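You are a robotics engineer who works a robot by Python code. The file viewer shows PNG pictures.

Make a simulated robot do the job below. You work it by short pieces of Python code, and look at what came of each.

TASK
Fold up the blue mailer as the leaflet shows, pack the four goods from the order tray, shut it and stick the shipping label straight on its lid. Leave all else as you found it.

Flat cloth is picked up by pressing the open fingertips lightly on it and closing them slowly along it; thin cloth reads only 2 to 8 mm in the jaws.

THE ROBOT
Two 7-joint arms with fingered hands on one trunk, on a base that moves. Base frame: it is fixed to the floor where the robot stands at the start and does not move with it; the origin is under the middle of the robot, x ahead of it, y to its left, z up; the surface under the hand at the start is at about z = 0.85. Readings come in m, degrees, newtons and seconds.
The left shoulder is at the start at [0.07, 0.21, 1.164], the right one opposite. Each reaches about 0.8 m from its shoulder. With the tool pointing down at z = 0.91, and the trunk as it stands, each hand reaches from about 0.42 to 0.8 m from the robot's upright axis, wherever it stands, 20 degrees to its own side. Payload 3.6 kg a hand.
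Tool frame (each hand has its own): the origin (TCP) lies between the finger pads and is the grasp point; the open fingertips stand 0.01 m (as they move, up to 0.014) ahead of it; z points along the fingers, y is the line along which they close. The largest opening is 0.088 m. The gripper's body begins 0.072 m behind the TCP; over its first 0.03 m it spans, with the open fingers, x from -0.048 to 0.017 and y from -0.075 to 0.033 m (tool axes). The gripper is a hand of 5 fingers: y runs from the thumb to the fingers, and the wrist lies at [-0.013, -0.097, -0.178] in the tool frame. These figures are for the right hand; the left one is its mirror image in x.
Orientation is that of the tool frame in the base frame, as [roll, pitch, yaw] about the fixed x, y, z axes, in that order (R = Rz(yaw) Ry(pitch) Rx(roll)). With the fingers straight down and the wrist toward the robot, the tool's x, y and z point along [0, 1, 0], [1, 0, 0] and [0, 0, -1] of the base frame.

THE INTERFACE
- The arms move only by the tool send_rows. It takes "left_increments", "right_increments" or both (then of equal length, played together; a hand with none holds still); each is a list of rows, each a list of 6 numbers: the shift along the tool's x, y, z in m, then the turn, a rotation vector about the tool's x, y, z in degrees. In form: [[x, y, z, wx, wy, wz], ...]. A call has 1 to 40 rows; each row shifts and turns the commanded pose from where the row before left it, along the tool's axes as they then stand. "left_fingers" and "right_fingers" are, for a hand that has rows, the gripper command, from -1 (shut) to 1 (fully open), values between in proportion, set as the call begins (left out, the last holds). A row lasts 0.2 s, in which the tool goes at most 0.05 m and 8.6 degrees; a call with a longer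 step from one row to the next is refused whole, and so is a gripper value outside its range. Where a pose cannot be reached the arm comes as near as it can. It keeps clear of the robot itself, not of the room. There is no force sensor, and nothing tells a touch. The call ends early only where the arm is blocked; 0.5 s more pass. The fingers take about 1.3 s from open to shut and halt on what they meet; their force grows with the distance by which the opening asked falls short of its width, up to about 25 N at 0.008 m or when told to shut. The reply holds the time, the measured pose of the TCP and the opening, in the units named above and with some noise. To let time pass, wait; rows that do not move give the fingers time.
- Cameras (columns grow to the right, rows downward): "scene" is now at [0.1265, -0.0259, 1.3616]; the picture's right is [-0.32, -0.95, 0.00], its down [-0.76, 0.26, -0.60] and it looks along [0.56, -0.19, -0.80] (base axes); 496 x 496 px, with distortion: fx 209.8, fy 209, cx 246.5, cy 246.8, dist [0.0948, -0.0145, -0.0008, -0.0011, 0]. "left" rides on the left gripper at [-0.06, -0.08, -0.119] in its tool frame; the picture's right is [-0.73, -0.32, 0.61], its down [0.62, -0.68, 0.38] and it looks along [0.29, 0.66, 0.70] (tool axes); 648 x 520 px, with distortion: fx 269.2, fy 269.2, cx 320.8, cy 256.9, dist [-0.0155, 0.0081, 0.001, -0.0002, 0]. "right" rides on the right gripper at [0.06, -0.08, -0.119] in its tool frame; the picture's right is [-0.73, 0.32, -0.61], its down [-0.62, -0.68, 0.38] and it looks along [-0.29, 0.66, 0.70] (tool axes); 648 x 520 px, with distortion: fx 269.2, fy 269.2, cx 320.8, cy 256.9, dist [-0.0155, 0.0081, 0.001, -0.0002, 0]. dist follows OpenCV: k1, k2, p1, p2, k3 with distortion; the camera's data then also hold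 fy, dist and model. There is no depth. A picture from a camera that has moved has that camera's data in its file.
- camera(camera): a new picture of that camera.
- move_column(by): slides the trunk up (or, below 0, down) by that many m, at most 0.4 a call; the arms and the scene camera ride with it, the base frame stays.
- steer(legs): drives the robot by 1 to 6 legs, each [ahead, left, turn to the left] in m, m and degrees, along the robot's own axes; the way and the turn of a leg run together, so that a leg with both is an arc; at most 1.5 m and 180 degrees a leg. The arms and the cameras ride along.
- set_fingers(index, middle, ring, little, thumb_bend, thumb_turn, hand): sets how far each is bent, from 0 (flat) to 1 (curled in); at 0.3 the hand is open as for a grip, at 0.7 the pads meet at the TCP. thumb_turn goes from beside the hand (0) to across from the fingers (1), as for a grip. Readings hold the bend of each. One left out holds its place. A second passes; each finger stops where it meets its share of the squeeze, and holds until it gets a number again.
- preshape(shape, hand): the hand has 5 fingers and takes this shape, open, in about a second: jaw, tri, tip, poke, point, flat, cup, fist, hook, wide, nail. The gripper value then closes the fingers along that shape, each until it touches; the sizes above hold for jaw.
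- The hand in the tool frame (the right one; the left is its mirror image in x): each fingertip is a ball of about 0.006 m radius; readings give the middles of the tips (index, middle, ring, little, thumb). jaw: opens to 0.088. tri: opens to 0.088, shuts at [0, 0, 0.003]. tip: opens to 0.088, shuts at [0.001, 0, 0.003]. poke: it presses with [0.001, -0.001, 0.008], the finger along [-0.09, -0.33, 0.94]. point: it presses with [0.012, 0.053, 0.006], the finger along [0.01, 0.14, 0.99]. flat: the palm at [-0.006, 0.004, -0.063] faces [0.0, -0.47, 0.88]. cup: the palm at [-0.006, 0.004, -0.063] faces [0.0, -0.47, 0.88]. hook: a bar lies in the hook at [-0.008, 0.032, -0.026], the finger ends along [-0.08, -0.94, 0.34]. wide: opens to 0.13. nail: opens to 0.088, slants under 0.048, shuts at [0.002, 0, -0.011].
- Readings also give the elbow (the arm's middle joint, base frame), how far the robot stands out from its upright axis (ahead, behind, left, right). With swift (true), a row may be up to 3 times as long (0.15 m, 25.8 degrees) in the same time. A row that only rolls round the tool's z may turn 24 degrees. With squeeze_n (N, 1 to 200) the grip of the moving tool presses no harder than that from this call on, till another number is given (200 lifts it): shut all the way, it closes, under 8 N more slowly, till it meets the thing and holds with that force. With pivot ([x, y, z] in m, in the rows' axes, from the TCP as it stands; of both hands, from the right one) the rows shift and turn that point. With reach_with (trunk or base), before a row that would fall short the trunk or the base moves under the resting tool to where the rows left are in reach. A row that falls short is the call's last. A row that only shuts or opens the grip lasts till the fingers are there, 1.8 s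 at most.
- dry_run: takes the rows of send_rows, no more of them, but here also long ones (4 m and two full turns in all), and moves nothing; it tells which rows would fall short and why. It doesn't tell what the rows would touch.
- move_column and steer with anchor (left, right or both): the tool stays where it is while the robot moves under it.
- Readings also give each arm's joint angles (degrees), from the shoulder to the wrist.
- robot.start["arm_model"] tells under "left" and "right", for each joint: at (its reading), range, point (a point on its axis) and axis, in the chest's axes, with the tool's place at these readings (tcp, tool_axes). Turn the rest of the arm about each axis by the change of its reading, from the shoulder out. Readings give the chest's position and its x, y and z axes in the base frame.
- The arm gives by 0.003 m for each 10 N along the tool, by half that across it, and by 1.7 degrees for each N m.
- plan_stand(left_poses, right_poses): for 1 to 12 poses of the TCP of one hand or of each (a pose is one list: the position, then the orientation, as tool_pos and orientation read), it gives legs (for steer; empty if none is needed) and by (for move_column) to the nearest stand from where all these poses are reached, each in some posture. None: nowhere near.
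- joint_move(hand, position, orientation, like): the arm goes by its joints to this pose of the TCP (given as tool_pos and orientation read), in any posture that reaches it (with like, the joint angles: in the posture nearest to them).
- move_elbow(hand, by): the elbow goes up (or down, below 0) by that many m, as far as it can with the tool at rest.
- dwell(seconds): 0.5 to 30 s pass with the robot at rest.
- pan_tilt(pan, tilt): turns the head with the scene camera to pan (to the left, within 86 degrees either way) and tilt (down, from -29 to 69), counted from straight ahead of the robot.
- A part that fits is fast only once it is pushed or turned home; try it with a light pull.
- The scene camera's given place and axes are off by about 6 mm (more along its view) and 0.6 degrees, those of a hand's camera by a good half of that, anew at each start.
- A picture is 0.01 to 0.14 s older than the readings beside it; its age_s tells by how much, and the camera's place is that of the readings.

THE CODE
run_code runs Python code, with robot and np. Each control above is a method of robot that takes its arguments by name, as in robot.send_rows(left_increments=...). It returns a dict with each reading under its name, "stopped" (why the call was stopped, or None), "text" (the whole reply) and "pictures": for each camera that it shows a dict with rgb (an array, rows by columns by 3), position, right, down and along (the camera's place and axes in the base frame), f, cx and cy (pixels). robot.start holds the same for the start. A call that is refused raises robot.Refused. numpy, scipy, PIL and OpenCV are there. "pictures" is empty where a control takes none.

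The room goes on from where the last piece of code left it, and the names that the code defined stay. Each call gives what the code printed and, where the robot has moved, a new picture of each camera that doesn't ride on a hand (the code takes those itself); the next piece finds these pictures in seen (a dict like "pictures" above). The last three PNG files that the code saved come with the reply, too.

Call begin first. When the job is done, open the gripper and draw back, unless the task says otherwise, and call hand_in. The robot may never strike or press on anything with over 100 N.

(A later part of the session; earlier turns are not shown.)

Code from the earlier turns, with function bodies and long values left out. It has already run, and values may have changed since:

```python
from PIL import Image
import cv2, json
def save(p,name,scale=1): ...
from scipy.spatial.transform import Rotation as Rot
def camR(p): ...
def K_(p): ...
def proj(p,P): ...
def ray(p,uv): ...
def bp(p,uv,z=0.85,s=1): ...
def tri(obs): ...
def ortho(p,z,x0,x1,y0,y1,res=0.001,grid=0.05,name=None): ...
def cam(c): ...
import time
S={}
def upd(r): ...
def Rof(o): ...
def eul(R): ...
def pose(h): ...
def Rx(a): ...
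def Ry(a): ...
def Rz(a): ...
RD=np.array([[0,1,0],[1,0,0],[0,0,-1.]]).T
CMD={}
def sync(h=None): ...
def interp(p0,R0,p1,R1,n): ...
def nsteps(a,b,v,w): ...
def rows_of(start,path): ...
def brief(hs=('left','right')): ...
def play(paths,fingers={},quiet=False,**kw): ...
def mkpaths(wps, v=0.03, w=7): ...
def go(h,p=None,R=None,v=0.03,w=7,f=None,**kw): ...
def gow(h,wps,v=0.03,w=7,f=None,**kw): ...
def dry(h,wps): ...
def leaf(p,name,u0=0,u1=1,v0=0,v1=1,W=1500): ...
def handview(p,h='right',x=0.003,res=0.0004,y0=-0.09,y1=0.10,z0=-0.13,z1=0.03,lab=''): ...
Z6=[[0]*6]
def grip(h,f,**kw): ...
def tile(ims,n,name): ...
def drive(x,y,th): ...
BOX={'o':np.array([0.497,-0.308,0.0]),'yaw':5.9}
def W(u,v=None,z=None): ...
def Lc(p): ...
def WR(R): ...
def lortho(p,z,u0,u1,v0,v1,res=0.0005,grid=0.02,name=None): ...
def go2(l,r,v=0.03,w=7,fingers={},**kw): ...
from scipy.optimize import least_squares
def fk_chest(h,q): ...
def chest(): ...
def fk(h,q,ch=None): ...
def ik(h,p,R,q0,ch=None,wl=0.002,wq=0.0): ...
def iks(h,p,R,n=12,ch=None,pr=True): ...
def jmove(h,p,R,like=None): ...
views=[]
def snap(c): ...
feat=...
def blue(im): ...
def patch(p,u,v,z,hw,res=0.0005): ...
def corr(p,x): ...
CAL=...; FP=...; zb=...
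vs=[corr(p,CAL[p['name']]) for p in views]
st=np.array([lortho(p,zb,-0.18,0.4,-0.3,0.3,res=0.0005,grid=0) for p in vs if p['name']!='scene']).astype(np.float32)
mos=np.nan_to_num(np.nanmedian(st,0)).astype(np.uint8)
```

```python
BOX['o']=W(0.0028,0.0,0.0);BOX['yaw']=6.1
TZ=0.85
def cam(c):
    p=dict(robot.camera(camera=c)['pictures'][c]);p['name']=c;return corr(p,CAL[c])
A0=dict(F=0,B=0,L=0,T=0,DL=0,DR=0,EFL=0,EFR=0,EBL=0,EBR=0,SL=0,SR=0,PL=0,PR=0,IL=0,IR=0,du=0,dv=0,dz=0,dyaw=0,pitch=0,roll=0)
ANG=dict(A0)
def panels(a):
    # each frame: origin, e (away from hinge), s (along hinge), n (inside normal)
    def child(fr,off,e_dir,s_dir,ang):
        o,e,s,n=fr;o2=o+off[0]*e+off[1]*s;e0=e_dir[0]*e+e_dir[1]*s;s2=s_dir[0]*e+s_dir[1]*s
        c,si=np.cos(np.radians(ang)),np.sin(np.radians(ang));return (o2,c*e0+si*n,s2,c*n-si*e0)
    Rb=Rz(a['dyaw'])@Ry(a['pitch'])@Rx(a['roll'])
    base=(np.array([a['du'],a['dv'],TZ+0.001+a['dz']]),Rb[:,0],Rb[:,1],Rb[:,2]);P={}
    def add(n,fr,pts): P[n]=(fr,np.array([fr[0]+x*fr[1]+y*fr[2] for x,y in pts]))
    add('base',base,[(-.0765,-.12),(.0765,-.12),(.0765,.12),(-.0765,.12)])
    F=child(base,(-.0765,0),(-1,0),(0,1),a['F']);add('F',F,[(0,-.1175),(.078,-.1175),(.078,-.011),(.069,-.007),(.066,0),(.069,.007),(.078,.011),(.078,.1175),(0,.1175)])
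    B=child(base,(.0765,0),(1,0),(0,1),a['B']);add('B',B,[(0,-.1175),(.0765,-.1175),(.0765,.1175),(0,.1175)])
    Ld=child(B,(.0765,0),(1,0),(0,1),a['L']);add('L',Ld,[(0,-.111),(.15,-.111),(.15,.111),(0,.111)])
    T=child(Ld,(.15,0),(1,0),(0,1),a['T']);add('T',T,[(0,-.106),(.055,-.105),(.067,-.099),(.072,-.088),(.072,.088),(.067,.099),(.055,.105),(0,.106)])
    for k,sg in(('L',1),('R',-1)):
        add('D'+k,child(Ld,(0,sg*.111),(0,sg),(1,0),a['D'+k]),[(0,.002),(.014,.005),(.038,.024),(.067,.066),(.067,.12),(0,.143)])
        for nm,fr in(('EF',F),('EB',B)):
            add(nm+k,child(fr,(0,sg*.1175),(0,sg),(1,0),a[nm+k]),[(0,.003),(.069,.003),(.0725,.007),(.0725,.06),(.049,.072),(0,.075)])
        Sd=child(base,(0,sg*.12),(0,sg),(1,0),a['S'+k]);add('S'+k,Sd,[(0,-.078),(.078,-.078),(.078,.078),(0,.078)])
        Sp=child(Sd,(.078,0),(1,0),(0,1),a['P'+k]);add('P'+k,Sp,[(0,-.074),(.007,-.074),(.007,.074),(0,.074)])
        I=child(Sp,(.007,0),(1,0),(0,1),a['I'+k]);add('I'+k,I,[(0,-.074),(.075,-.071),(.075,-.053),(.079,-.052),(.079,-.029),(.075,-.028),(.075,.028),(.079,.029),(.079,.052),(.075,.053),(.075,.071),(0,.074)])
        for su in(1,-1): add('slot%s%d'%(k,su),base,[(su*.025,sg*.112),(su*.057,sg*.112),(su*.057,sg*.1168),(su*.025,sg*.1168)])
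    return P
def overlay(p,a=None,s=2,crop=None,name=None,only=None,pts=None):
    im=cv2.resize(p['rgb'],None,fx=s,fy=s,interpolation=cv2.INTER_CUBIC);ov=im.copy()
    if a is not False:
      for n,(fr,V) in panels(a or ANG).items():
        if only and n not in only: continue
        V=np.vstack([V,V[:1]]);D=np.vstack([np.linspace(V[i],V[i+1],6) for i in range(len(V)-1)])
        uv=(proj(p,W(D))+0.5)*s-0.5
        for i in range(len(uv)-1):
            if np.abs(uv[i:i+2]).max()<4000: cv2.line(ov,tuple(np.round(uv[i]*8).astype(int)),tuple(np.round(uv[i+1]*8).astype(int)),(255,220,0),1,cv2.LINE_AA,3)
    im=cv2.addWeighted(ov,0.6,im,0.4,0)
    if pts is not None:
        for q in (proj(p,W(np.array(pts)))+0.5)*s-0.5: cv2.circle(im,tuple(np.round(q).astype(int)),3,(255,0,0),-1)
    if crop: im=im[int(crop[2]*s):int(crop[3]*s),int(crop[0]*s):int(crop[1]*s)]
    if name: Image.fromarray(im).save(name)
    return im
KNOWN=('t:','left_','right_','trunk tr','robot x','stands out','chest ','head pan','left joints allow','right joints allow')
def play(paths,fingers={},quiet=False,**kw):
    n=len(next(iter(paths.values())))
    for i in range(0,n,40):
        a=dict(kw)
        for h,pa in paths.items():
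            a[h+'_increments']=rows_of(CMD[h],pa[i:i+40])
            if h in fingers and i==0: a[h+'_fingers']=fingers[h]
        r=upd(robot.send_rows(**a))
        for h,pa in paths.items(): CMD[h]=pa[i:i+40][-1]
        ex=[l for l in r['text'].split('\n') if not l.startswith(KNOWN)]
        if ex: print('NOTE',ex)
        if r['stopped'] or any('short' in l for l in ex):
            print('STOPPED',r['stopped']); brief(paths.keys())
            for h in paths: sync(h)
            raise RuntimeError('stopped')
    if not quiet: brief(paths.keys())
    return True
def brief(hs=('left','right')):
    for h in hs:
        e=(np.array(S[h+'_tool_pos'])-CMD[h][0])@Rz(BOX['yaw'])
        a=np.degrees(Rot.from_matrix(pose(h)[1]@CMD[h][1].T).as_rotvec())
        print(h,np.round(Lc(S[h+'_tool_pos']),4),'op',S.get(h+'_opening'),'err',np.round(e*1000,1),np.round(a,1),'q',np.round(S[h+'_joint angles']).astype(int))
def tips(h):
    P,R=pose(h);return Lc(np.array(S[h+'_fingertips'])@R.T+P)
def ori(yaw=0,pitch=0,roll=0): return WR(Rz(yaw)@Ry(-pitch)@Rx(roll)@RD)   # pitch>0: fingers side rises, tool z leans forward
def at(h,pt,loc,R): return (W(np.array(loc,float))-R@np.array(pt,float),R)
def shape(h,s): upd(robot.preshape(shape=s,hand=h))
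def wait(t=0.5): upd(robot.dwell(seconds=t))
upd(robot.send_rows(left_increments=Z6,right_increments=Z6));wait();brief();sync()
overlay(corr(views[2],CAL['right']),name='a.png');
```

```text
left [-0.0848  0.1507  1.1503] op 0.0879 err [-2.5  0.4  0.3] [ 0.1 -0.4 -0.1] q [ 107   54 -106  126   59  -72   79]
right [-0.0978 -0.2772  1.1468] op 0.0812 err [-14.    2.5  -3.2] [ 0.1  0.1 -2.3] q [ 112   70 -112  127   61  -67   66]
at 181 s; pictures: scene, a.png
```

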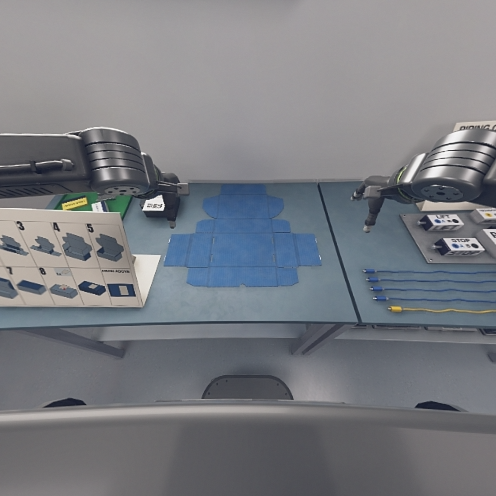

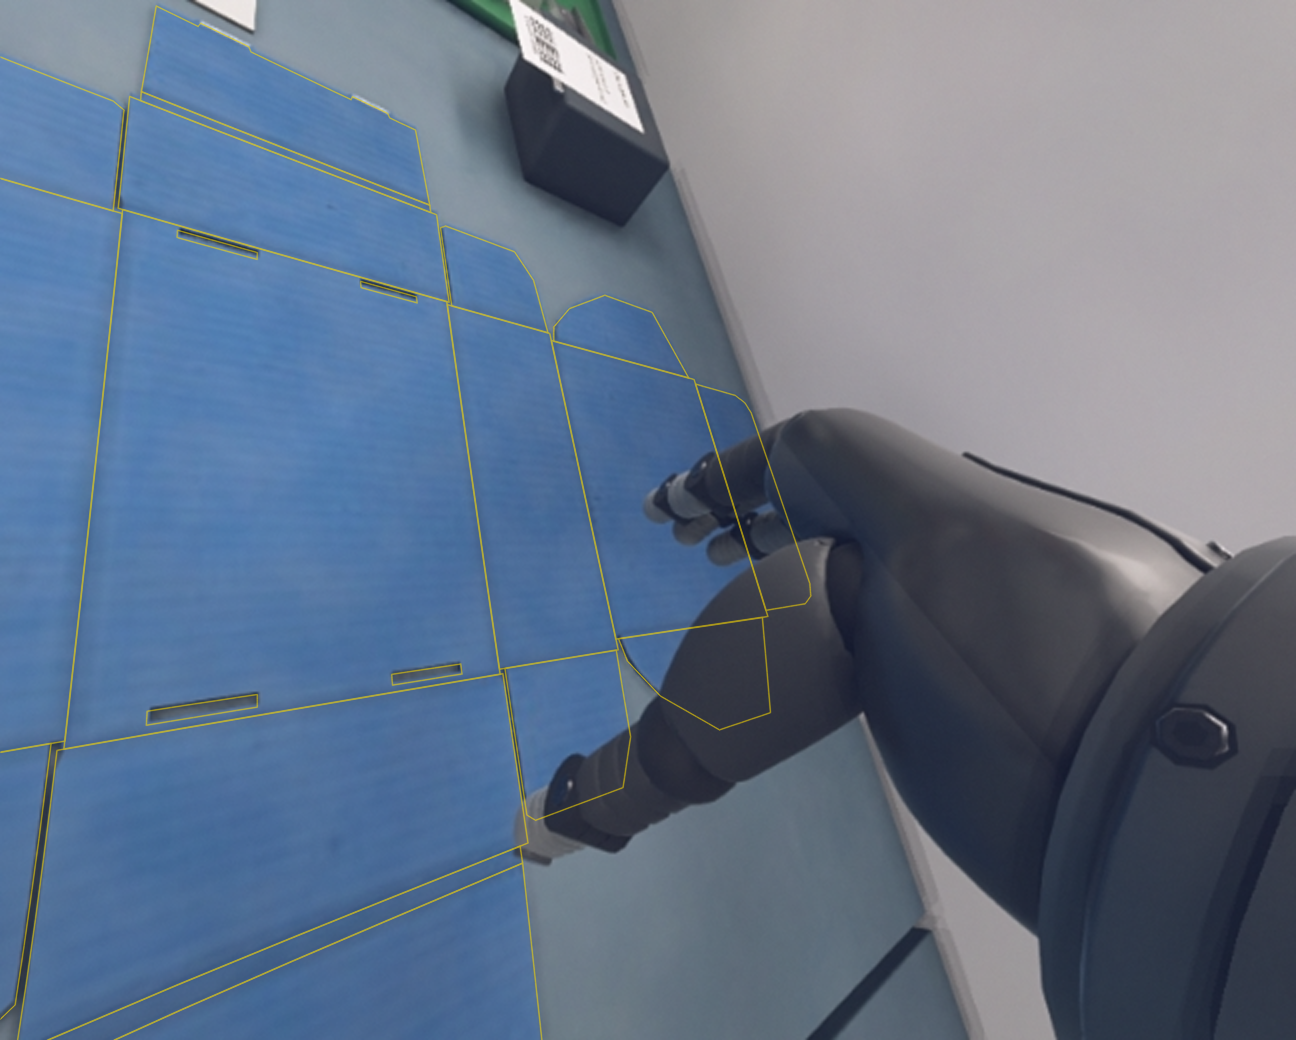

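```python
def chest_at(u,v,z,yaw=0): return (W(u+0.006,v,z),WR(Rz(yaw)))
def chk(h,poses,ch=None):
    q=np.array(S[h+'_joint angles'],float)
    for p,R in poses:
        q,e,m=ik(h,p,R,q,ch);pts=fk(h,q,ch)[2]
        print(h,np.round(Lc(p),3),np.round(q).astype(int),'err %.3f margin %.0f'%(e,m),'elbow',np.round(Lc(pts[3]),2),'wrist',np.round(Lc(pts[5]),2))
print(Lc(chest()[0]))
for ch in [None,chest_at(-0.62,-0.02,1.316),chest_at(-0.62,-0.02,1.24)]:
    chk('right',[(W(-0.14,-0.04,0.85),ori(0,8)),(W(-0.05,-0.04,0.92),ori(0,0))],ch)
    chk('left',[(W(0.02,0.10,0.86),ori(-45,0))],ch)
```

```text
[-0.57488199 -0.01639133  1.3126    ]
right [-0.14 -0.04  0.85] [  50   23 -103  101    0  -77  102] err 0.000 margin 4 elbow [-0.29 -0.32  1.12] wrist [-0.26 -0.05  1.01]
right [-0.05 -0.04  0.92] [  75   19 -111   93   32  -64   97] err 0.000 margin 17 elbow [-0.22 -0.3   1.23] wrist [-0.15 -0.05  1.1 ]
left [0.02 0.1  0.86] [ 50  28 -72  62  71 -37 -17] err 0.000 margin 44 elbow [-0.28  0.31  1.14] wrist [-0.04  0.18  1.04]
right [-0.14 -0.04  0.85] [ 36  22 -81  93  -6 -71  84] err 0.000 margin 10 elbow [-0.37 -0.32  1.08] wrist [-0.26 -0.05  1.01]
right [-0.05 -0.04  0.92] [  71   18 -104   82   33  -61   88] err 0.000 margin 20 elbow [-0.26 -0.3   1.21] wrist [-0.15 -0.05  1.1 ]
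left [0.02 0.1  0.86] [ 56  19 -77  42  88 -35 -35] err 0.000 margin 40 elbow [-0.29  0.26  1.16] wrist [-0.04  0.18  1.04]
right [-0.14 -0.04  0.85] [  78   18 -122  106   20  -74  116] err 0.000 margin 7 elbow [-0.26 -0.3   1.17] wrist [-0.26 -0.05  1.01]
right [-0.05 -0.04  0.92] [  87   19 -112   91   45  -62   92] err 0.000 margin 19 elbow [-0.25 -0.3   1.21] wrist [-0.15 -0.05  1.1 ]
left [0.02 0.1  0.86] [ 60  27 -74  60  78 -43 -19] err 0.000 margin 38 elbow [-0.29  0.31  1.11] wrist [-0.04  0.18  1.04]
at 181 s; pictures: none, as the robot has not moved
```

```python
shape('right','nail');grip('right',0.1);wait()
print(S['right_fingertips'])
RL=ori(-35,0);RR=ori(15,8)
thumb=np.array(S['right_fingertips'][4])
go2([(W(0.02,0.075,1.0),RL),(W(0.02,0.075,0.87),RL)],[at('right',thumb,(-0.175,-0.06,1.0),RR),at('right',thumb,(-0.175,-0.06,0.875),RR)],v=0.025)
print(np.round(tips('left'),4),np.round(tips('right'),4),Lc(S['left_elbow']))
overlay(cam('right'),name='a.png');overlay(cam('left'),name='b.png');
```

```text
[[0.0, 0.03, -0.0104], [-0.0073, -0.0027, -0.0392], [-0.0208, -0.0059, -0.0463], [-0.0312, -0.0068, -0.0518], [-0.0006, -0.0309, -0.0106]]
left [0.0213 0.0764 0.8706] op 0.0879 err [1.3 1.4 0.6] [-0.   0.4  0.3] q [  73   25 -115   69   62  -20   34]
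right [-0.1433 -0.0506  0.8693] op 0.0488 err [0.9 0.5 0.5] [-0.3 -0.   0.1] q [  68   26 -122  108    3  -64  107]
[[ 0.0588  0.0446  0.8684]
 [ 0.0669  0.0558  0.8673]
 [ 0.0757  0.0669  0.8703]
 [ 0.0809  0.078   0.8868]
 [-0.0207  0.1047  0.8698]] [[-0.116  -0.0432  0.8837]
 [-0.1492 -0.0596  0.9078]
 [-0.1497 -0.0737  0.9145]
 [-0.1486 -0.0841  0.9198]
 [-0.1741 -0.0595  0.8756]] [-0.22966189  0.30041797  1.219     ]
at 190 s; pictures: scene, a.png, b.png
```

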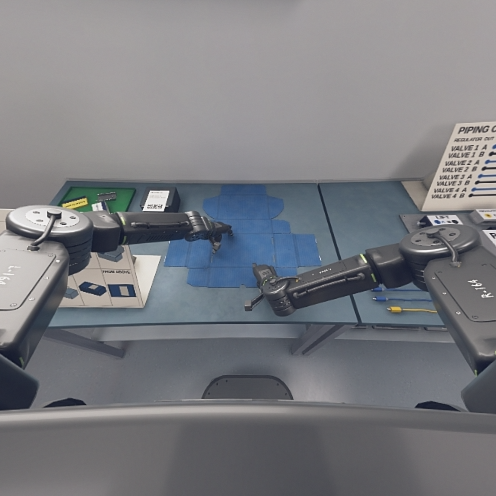

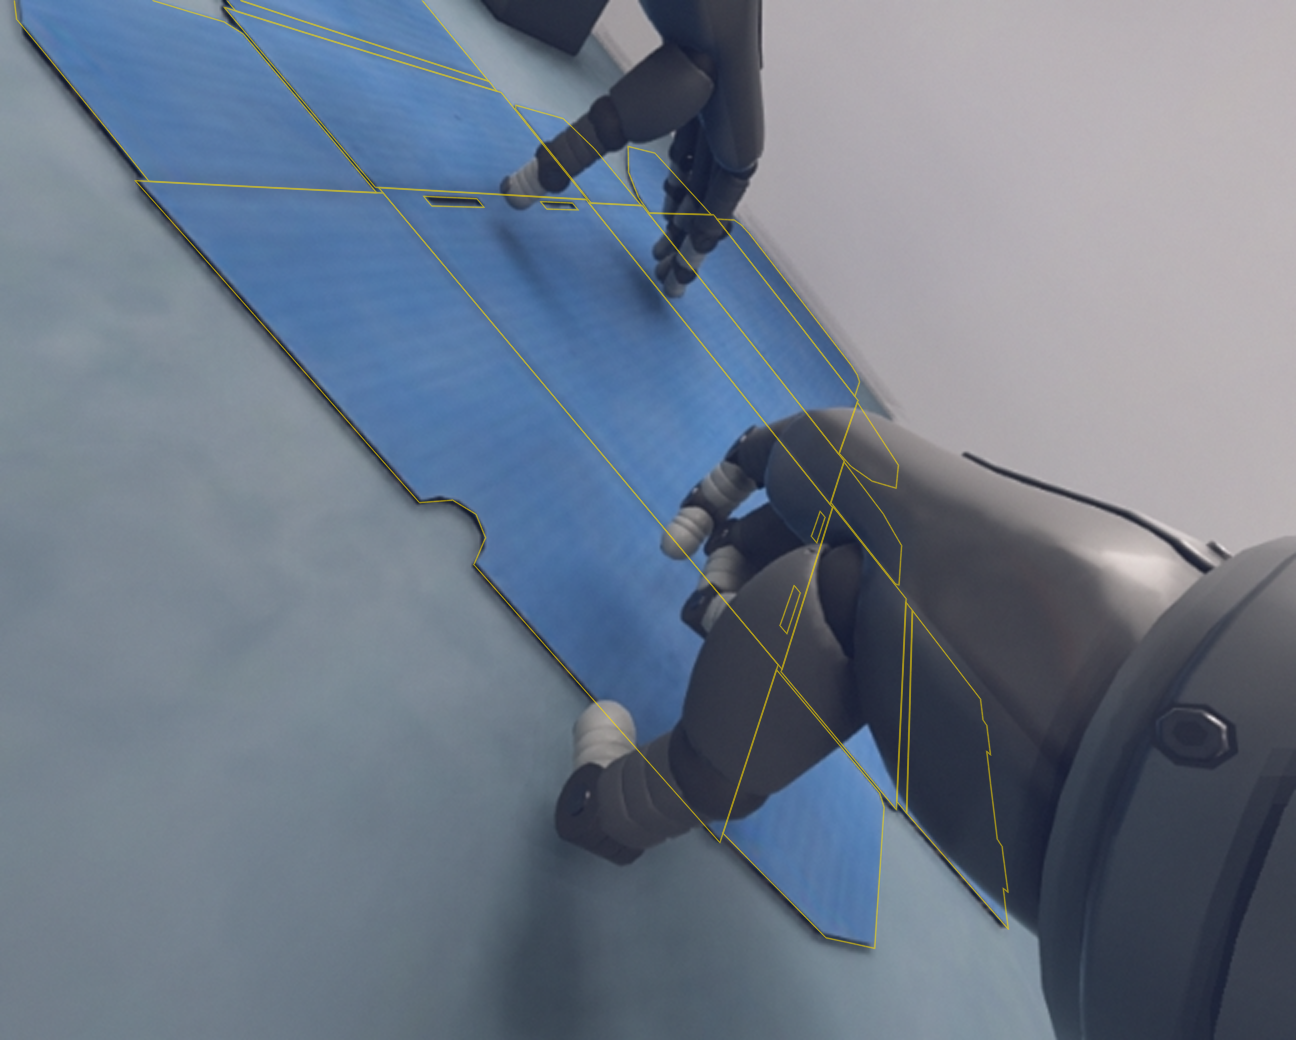

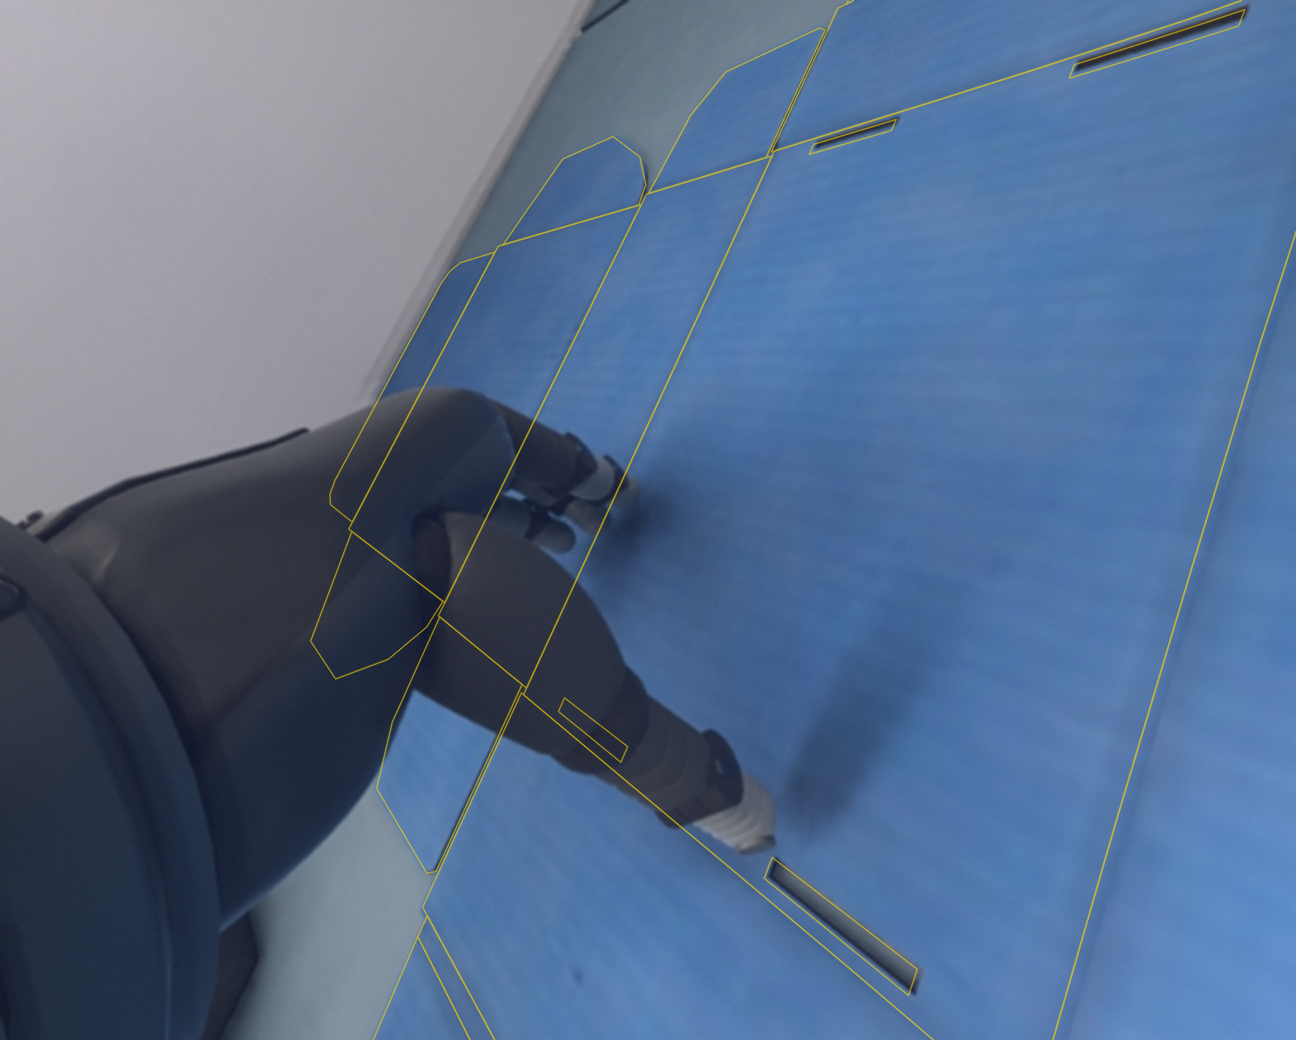

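```python
def rel(h,d,v=0.01,**kw): return go(h,CMD[h][0]+Rz(BOX['yaw'])@np.array(d,float),None,v=v,**kw)
for dz in [0.006,0.003,0.002,0.002,0.002]:
    rel('left',(0,0,-dz),quiet=True);print('cmd %.4f meas %.4f'%(CMD['left'][0][2],S['left_tool_pos'][2]),np.round(tips('left')[:,2],4),S['left_fingertips'][1],S['left_fingertips'][4])
for dz in [0.012,0.003,0.002,0.002,0.002]:
    rel('right',(0,0,-dz),quiet=True);print('cmd %.4f meas %.4f'%(CMD['right'][0][2],S['right_tool_pos'][2]),np.round(tips('right')[[0,4]],4).tolist(),S['right_fingertips'][4])
```

```text
cmd 0.8640 meas 0.8639 [0.8617 0.8606 0.8636 0.8801 0.8631] [0.0091, 0.0493, 0.003] [-0.0006, -0.0506, 0.0011]
cmd 0.8610 meas 0.8630 [0.8611 0.8601 0.863  0.8796 0.8618] [0.0091, 0.0493, 0.003] [-0.0006, -0.0506, 0.0011]
cmd 0.8590 meas 0.8626 [0.8611 0.86   0.8631 0.8797 0.861 ] [0.0086, 0.0494, 0.0031] [-0.0006, -0.0506, 0.0011]
cmd 0.8570 meas 0.8614 [0.8603 0.8592 0.8623 0.8788 0.8594] [0.0086, 0.0494, 0.0031] [-0.0006, -0.0506, 0.0011]
cmd 0.8550 meas 0.8610 [0.86   0.8589 0.862  0.8785 0.8588] [0.0086, 0.0494, 0.0031] [-0.0006, -0.0506, 0.0011]
cmd 0.8568 meas 0.8574 [[-0.1155, -0.0428, 0.8718], [-0.1736, -0.0592, 0.8637]] [-0.0006, -0.0309, -0.0106]
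cmd 0.8538 meas 0.8547 [[-0.1147, -0.0448, 0.8691], [-0.1728, -0.0612, 0.861]] [-0.0006, -0.0309, -0.0106]
cmd 0.8518 meas 0.8515 [[-0.1157, -0.044, 0.8659], [-0.1738, -0.0604, 0.8578]] [-0.0006, -0.0309, -0.0106]
cmd 0.8498 meas 0.8504 [[-0.1152, -0.043, 0.8648], [-0.1734, -0.0594, 0.8573]] [-0.0007, -0.0309, -0.0112]
cmd 0.8478 meas 0.8511 [[-0.1152, -0.0441, 0.8654], [-0.1732, -0.0602, 0.8571]] [-0.0004, -0.0307, -0.0102]
at 199 s; pictures: scene
```

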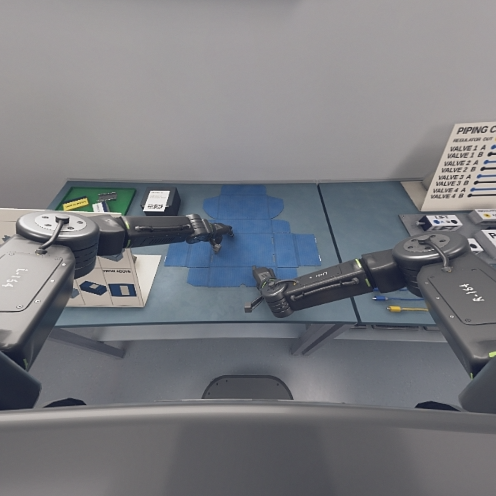

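```python
rel('left',(0,0,0.003),quiet=True);rel('right',(0,0,0.0018),quiet=True)
ims=[]
for d in [0.010,0.006,0.006]:
    rel('right',(d,0,0),v=0.003,quiet=True);print(np.round(tips('right')[4],4),S['right_fingertips'][4])
    ims.append(overlay(cam('right'),s=2,crop=(150,450,200,480)))
tile(ims,3,'a.png')
```

```text
[-0.1644 -0.0588  0.8572] [0.0011, -0.0313, -0.0111]
[-0.1574 -0.0582  0.8563] [-0.0002, -0.0305, -0.0098]
[-0.1528 -0.0608  0.8573] [0.0, -0.0318, -0.0111]
at 205 s; pictures: scene, a.png
```

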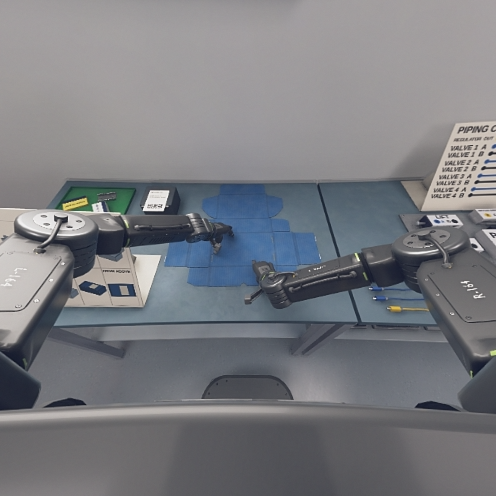

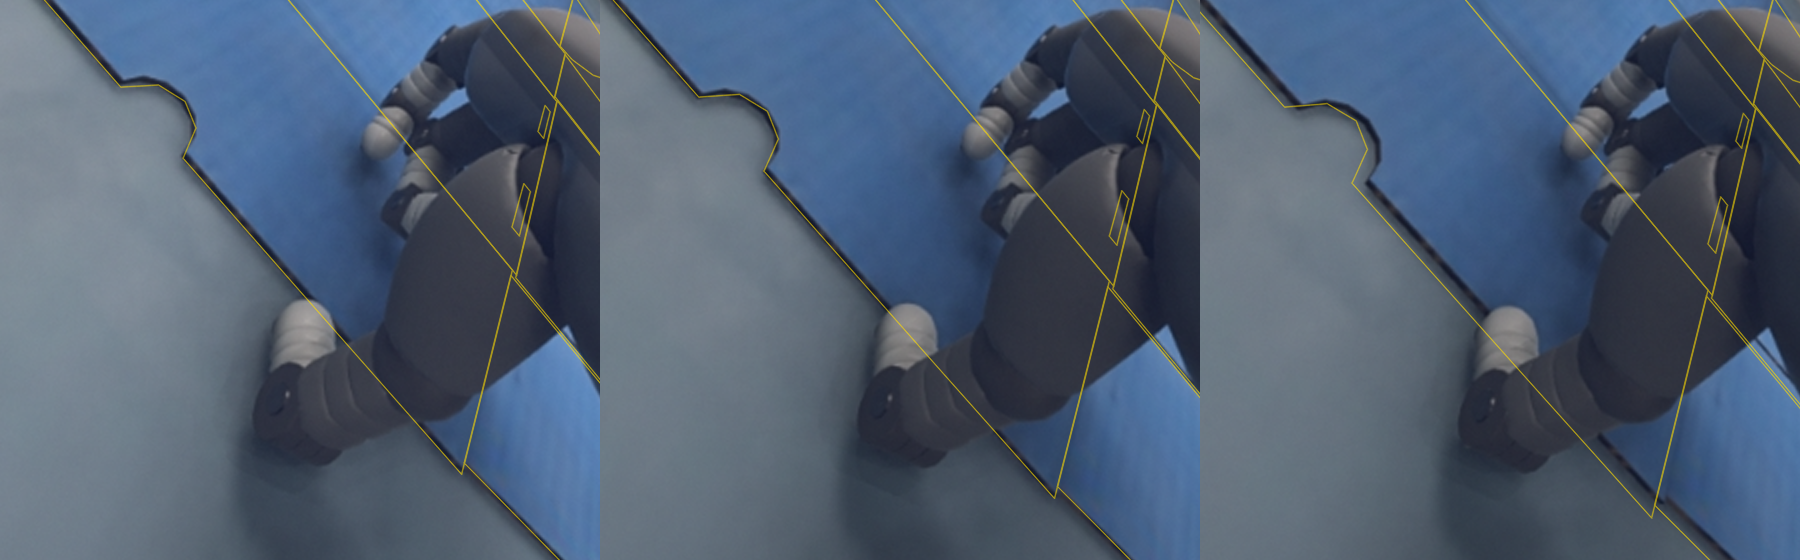

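```python
overlay(cam('right'),name='a.png');overlay(cam('left'),name='b.png');brief()
```

```text
left [0.0224 0.0738 0.8619] op 0.0873 err [ 2.4 -1.2  3.9] [-0.5 -0.7  0.3] q [  71   24 -114   66   61  -19   34]
right [-0.1209 -0.0522  0.8505] op 0.0484 err [ 1.3 -1.1  0.9] [-0.3  0.3  0.1] q [  66   24 -121  101    3  -59  106]
at 205 s; pictures: a.png, b.png
```

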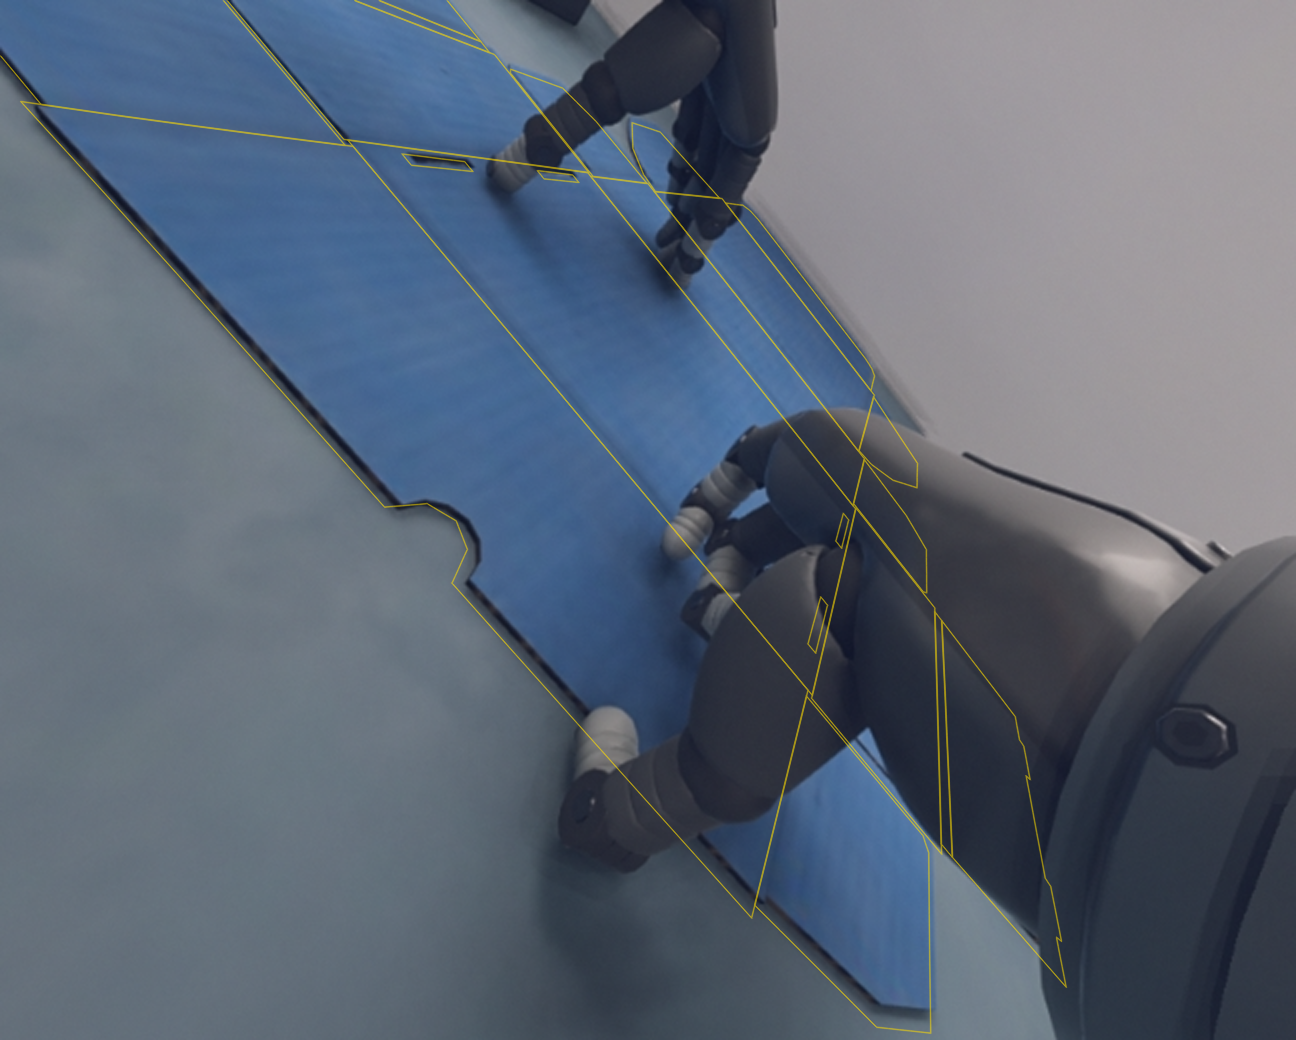

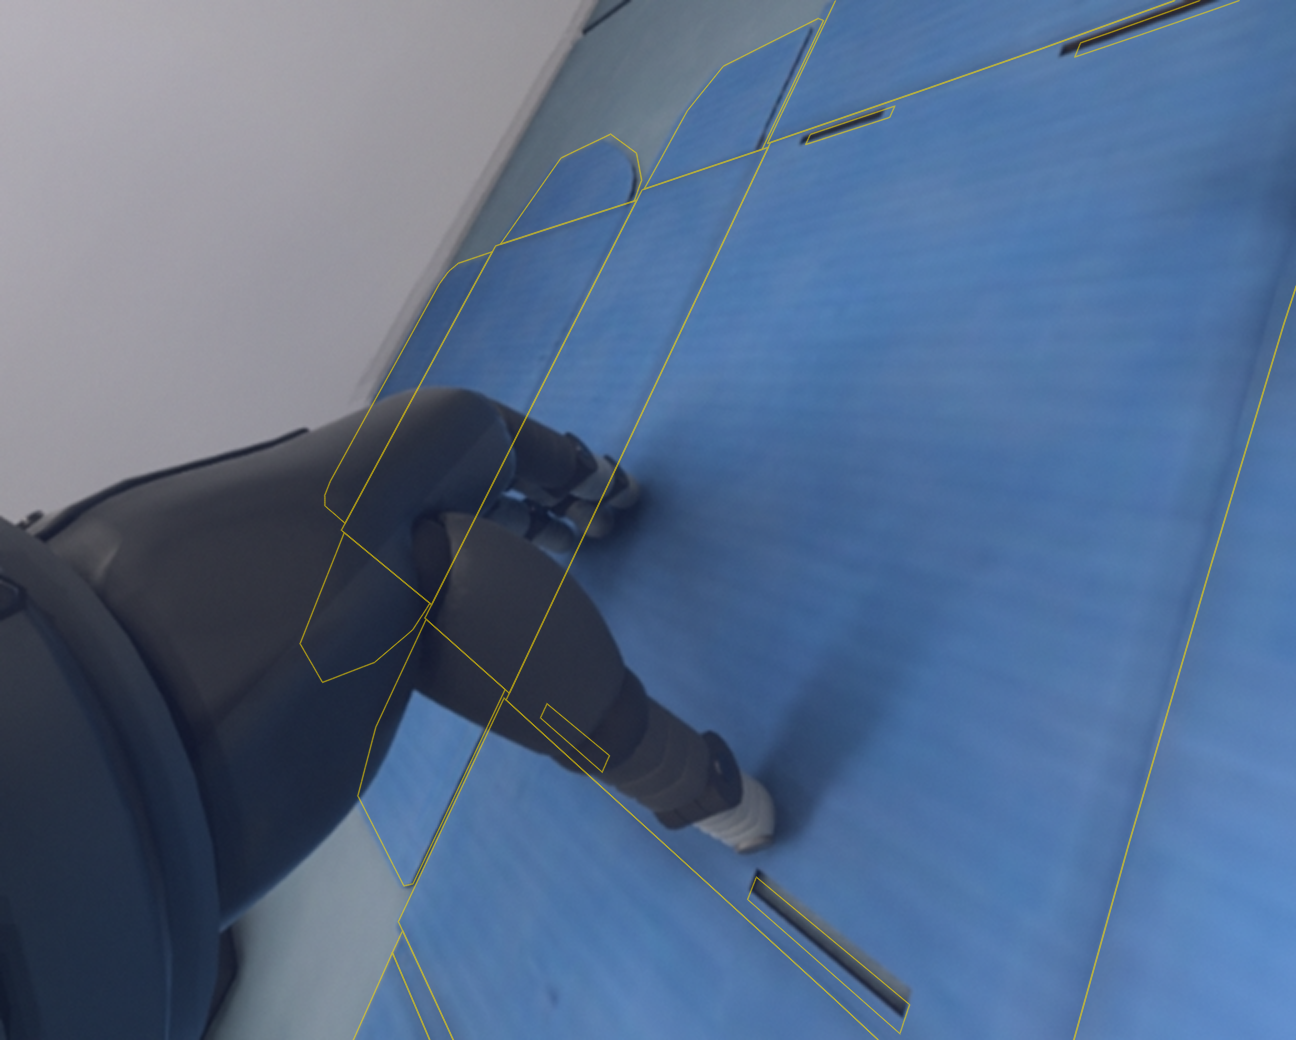

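```python
rel('left',(0,0,-0.002),quiet=True)
rel('right',(0.0015,0,0.013),v=0.003,quiet=True);print(np.round(tips('right')[4],4),S['right_fingertips'][4])
overlay(cam('right'),name='a.png');
```

```text
[-0.149  -0.0589  0.869 ] [-0.0003, -0.0314, -0.0106]
at 207 s; pictures: scene, a.png
```

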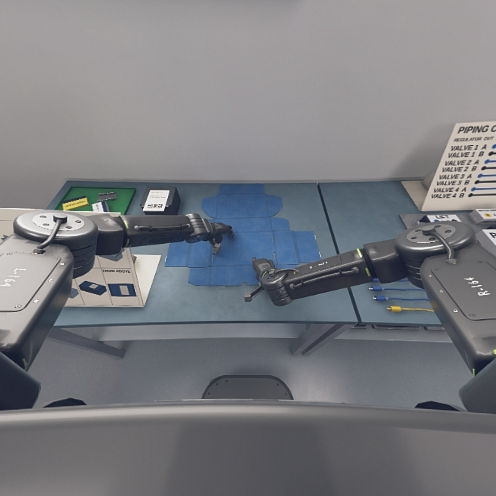

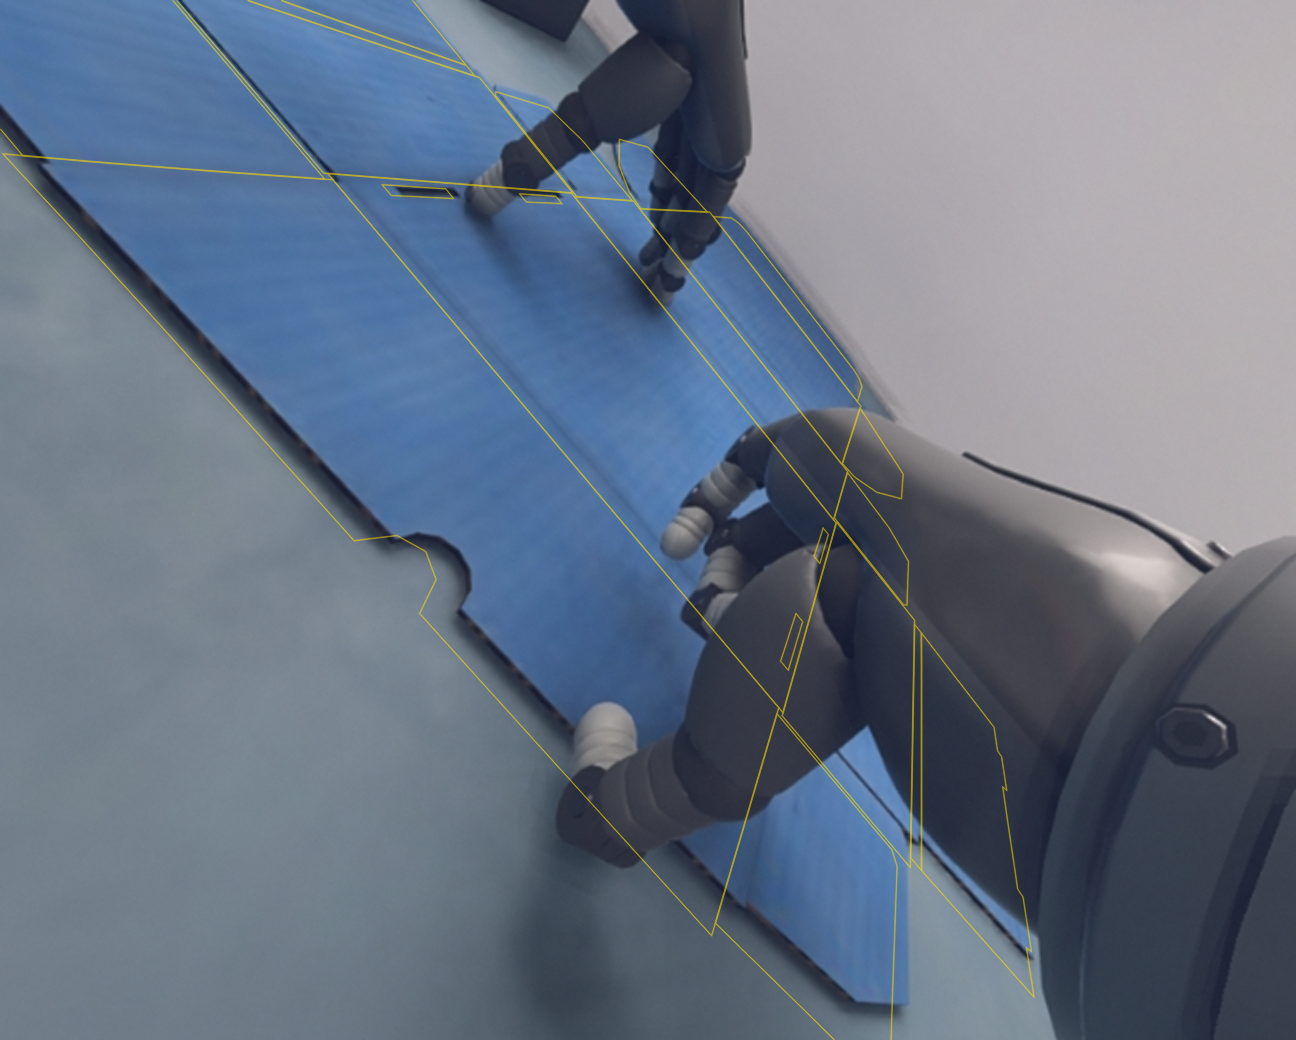

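```python
def fitpts(obs,free,a=None):
    a=dict(a or ANG)
    def f(x):
        b=dict(a);b.update({k:v for k,v in zip(free,x)});P=panels(b)
        return np.concatenate([proj(p,W(P[n][1][i]))-((np.array(uv)+.5)/s-.5) for p,n,i,uv,s in obs])
    s=least_squares(f,[a[k] for k in free],x_scale=[0.002 if k in('du','dv','dz') else 2 for k in free],loss='soft_l1')
    a.update({k:float(v) for k,v in zip(free,s.x)});print({k:round(a[k],4 if k in('du','dv','dz') else 1) for k in free},'res',np.round(np.linalg.norm(s.fun.reshape(-1,2),axis=1),1));return a
from matplotlib.path import Path as MPath
```

```text
Traceback (most recent call last):
  File "code27", line 9, in <module>
    from matplotlib.path import Path as MPath
ModuleNotFoundError: No module named 'matplotlib'
at 207 s; pictures: none, as the robot has not moved
```

```python
from scipy.ndimage import map_coordinates
def samples(a,step=0.008):
    P=panels(a);idx=[]
    for n,(fr,V) in P.items():
        for i in range(len(V)):
            j=(i+1)%len(V);k=max(1,int(np.linalg.norm(V[j]-V[i])/step))
            if j==0 and n not in('base',) and not n.startswith('slot'): continue   # hinge edge is the parent's
            for t in (np.arange(k)+.5)/k: idx.append((n,i,j,t))
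    return idx
def spts(P,idx): return np.array([P[n][1][i]*(1-t)+P[n][1][j]*t for n,i,j,t in idx]),np.array([P[n][1][j]-P[n][1][i] for n,i,j,t in idx])
def visible(P,X,c):
    vis=np.ones(len(X),bool)
    for n,(fr,V) in P.items():
        if n.startswith('slot'): continue
        o,e,s,nn=fr;D=X-c;den=D@nn;t=((o-c)@nn)/np.where(abs(den)<1e-9,1e-9,den)
        H=c+D*t[:,None];dist=(1-t)*np.linalg.norm(D,axis=1);m=(t>0)&(dist>0.004)&(abs((X-o)@nn)>0.0008)
        poly=np.c_[(V-o)@e,(V-o)@s].astype(np.float32);h=np.c_[(H-o)@e,(H-o)@s]
        for k in np.where(m&vis)[0]:
            if cv2.pointPolygonTest(poly,(float(h[k,0]),float(h[k,1])),False)>0: vis[k]=False
    return vis
def fit(pics,free,a=None,rng=(8,5,3,2),only=None,pr=True):
    a=dict(a or ANG);idx=[q for q in samples(a) if not only or q[0] in only];a_in=dict(a)
    F=[]
    for p in pics:
        f=np.log(cv2.GaussianBlur(p['rgb'].astype(np.float32),(0,0),0.7)+8);F.append((f,blue(cv2.GaussianBlur(p['rgb'],(0,0),0.7))))
    for r_ in rng:
        P=panels(a);X,Tn=spts(P,idx);M=[]
        for p,(f,bl) in zip(pics,F):
            uv=proj(p,W(X));t2=proj(p,W(X+Tn*0.01))-uv;t2/=np.linalg.norm(t2,axis=1)[:,None]+1e-9;nr=np.c_[-t2[:,1],t2[:,0]]
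            H,Wd=bl.shape;ok=visible(P,X,Lc(p['position']))&(uv[:,0]>5)&(uv[:,1]>5)&(uv[:,0]<Wd-5)&(uv[:,1]<H-5)
            rr=r_*(0.6 if p['name']=='scene' else 1)+0.5;ds=np.arange(-rr-1,rr+1.01,0.5)
            prof=0;B=0
            for tt in(-1.5,0,1.5):
                q=uv[:,None,:]+nr[:,None,:]*ds[None,:,None]+t2[:,None,:]*tt
                prof=prof+np.stack([map_coordinates(f[...,c],[q[...,1],q[...,0]],order=1,mode='nearest') for c in range(3)],-1)/3
                B=B+map_coordinates(bl,[q[...,1],q[...,0]],order=1,mode='nearest')/3
            g=np.linalg.norm(prof[:,4:]-prof[:,:-4],axis=2)+3*abs(B[:,4:]-B[:,:-4]);g=g*(np.maximum(B[:,4:],B[:,:-4])>0.2)
            k=(g*(1-0.3*(ds[2:-2]/rr)**2)).argmax(1);gm=g[np.arange(len(k)),k];ok&=(gm>0.1)&(k>0)&(k<g.shape[1]-1)
            M.append((p,np.where(ok)[0],(uv+nr*ds[2:-2][k][:,None])[ok],nr[ok],np.minimum(gm[ok],0.3)/0.3))
        sc=np.array([0.002 if k in('du','dv','dz') else 2 for k in free]);x0=np.array([a[k] for k in free],float)
        def f_(x):
            b=dict(a);b.update(dict(zip(free,x)));X=W(spts(panels(b),idx)[0])
            return np.concatenate([w*np.sum((proj(p,X[i])-q)*n,1) for p,i,q,n,w in M]+[(x-x0)/sc*0.2])
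        s=least_squares(f_,x0,x_scale=sc,loss='cauchy',f_scale=max(0.7,r_/4),max_nfev=8)
        a.update({k:float(v) for k,v in zip(free,s.x)})
    if pr: print({k:round(a[k],4 if k in('du','dv','dz') else 1) for k in free},'n',len(s.fun),'med %.2f'%np.median(abs(s.fun)))
    return a
pl=cam('left');pr=cam('right');ps=cam('scene')
t0=time.time()
ANG=fit([pl,pr,ps],['du','dv','dyaw','F','EFL','EFR'],dict(ANG,dyaw=1.5,du=0.003,F=3),rng=(10,8,5,3,2));print(time.time()-t0)
overlay(pr,name='a.png');
```

```text
{'du': 0.0054, 'dv': 0.0006, 'dyaw': 1.6, 'F': 2.8, 'EFL': 0.8, 'EFR': 1.1} n 924 med 0.37
3.1535279750823975
at 207 s; pictures: a.png
```

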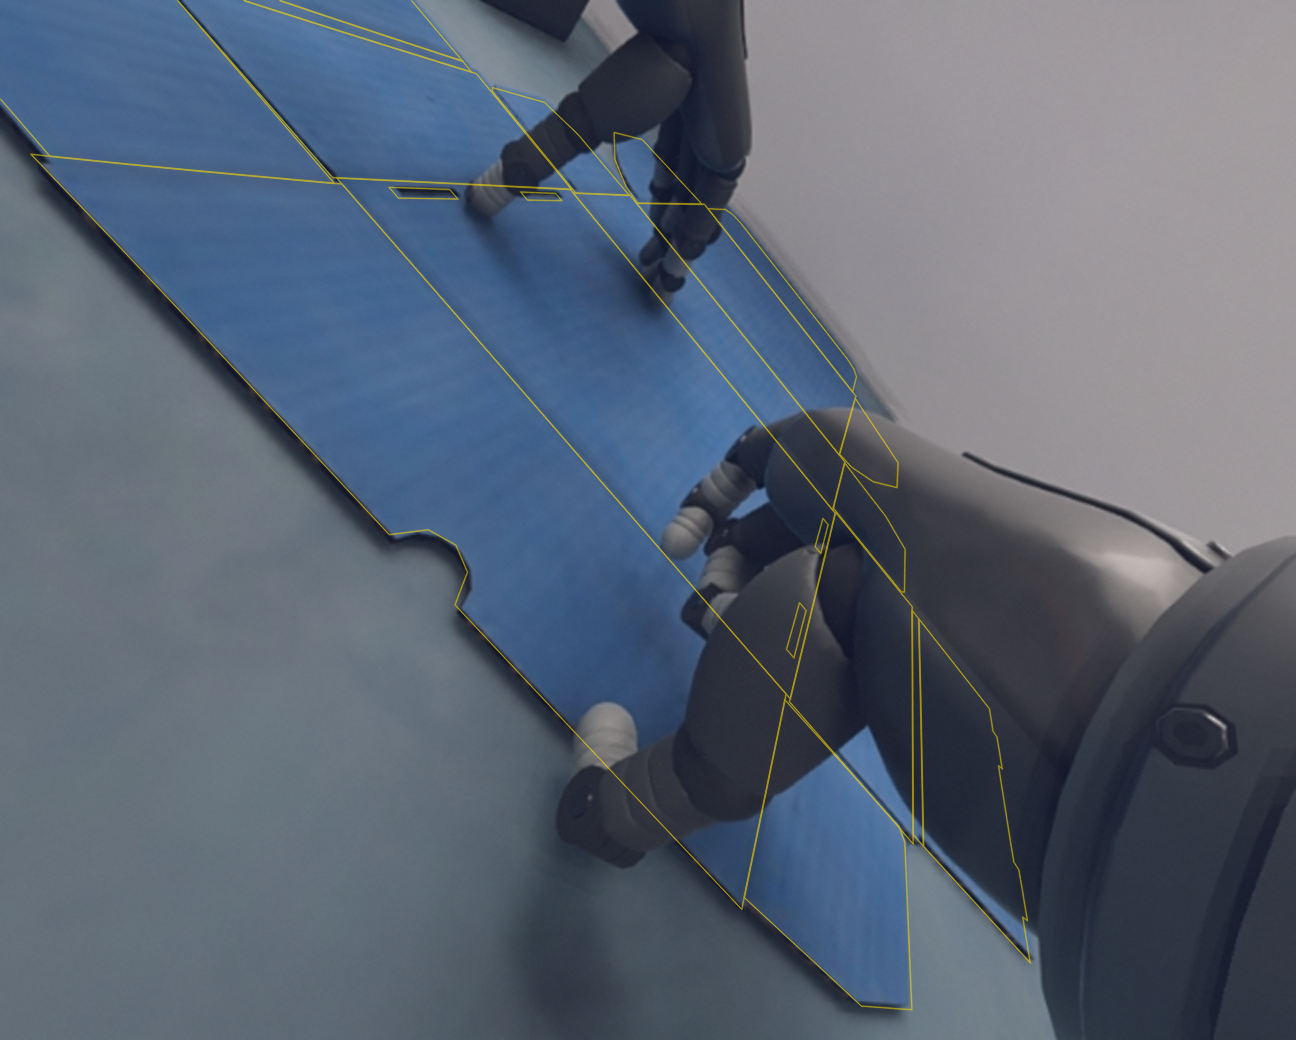

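```python
def gotip(h,k,loc,R=None,**kw):
    R=CMD[h][1] if R is None else R
    return go(h,*at(h,S[h+'_fingertips'][k],loc,R),**kw)
RR=ori(12,12)
gotip('right',4,(-0.163,-0.06,0.869),RR,quiet=True)
gotip('right',4,(-0.163,-0.06,0.856),v=0.004,quiet=True);print(np.round(tips('right')[4],4))
gotip('right',4,(-0.153,-0.06,0.856),v=0.003,quiet=True);print(np.round(tips('right')[4],4))
ims=[overlay(cam('right'),s=2,crop=(150,450,200,480))]
rel('right',(0.007,0,0.016),v=0.003,quiet=True);print(np.round(tips('right')[4],4))
pr=cam('right');ims.append(overlay(pr,s=2,crop=(150,450,200,480)));tile(ims,2,'b.png')
overlay(pr,name='a.png');
```

```text
[-0.1604 -0.0596  0.8555]
[-0.1514 -0.0597  0.8572]
[-0.1449 -0.059   0.8723]
at 212 s; pictures: scene, b.png, a.png
```

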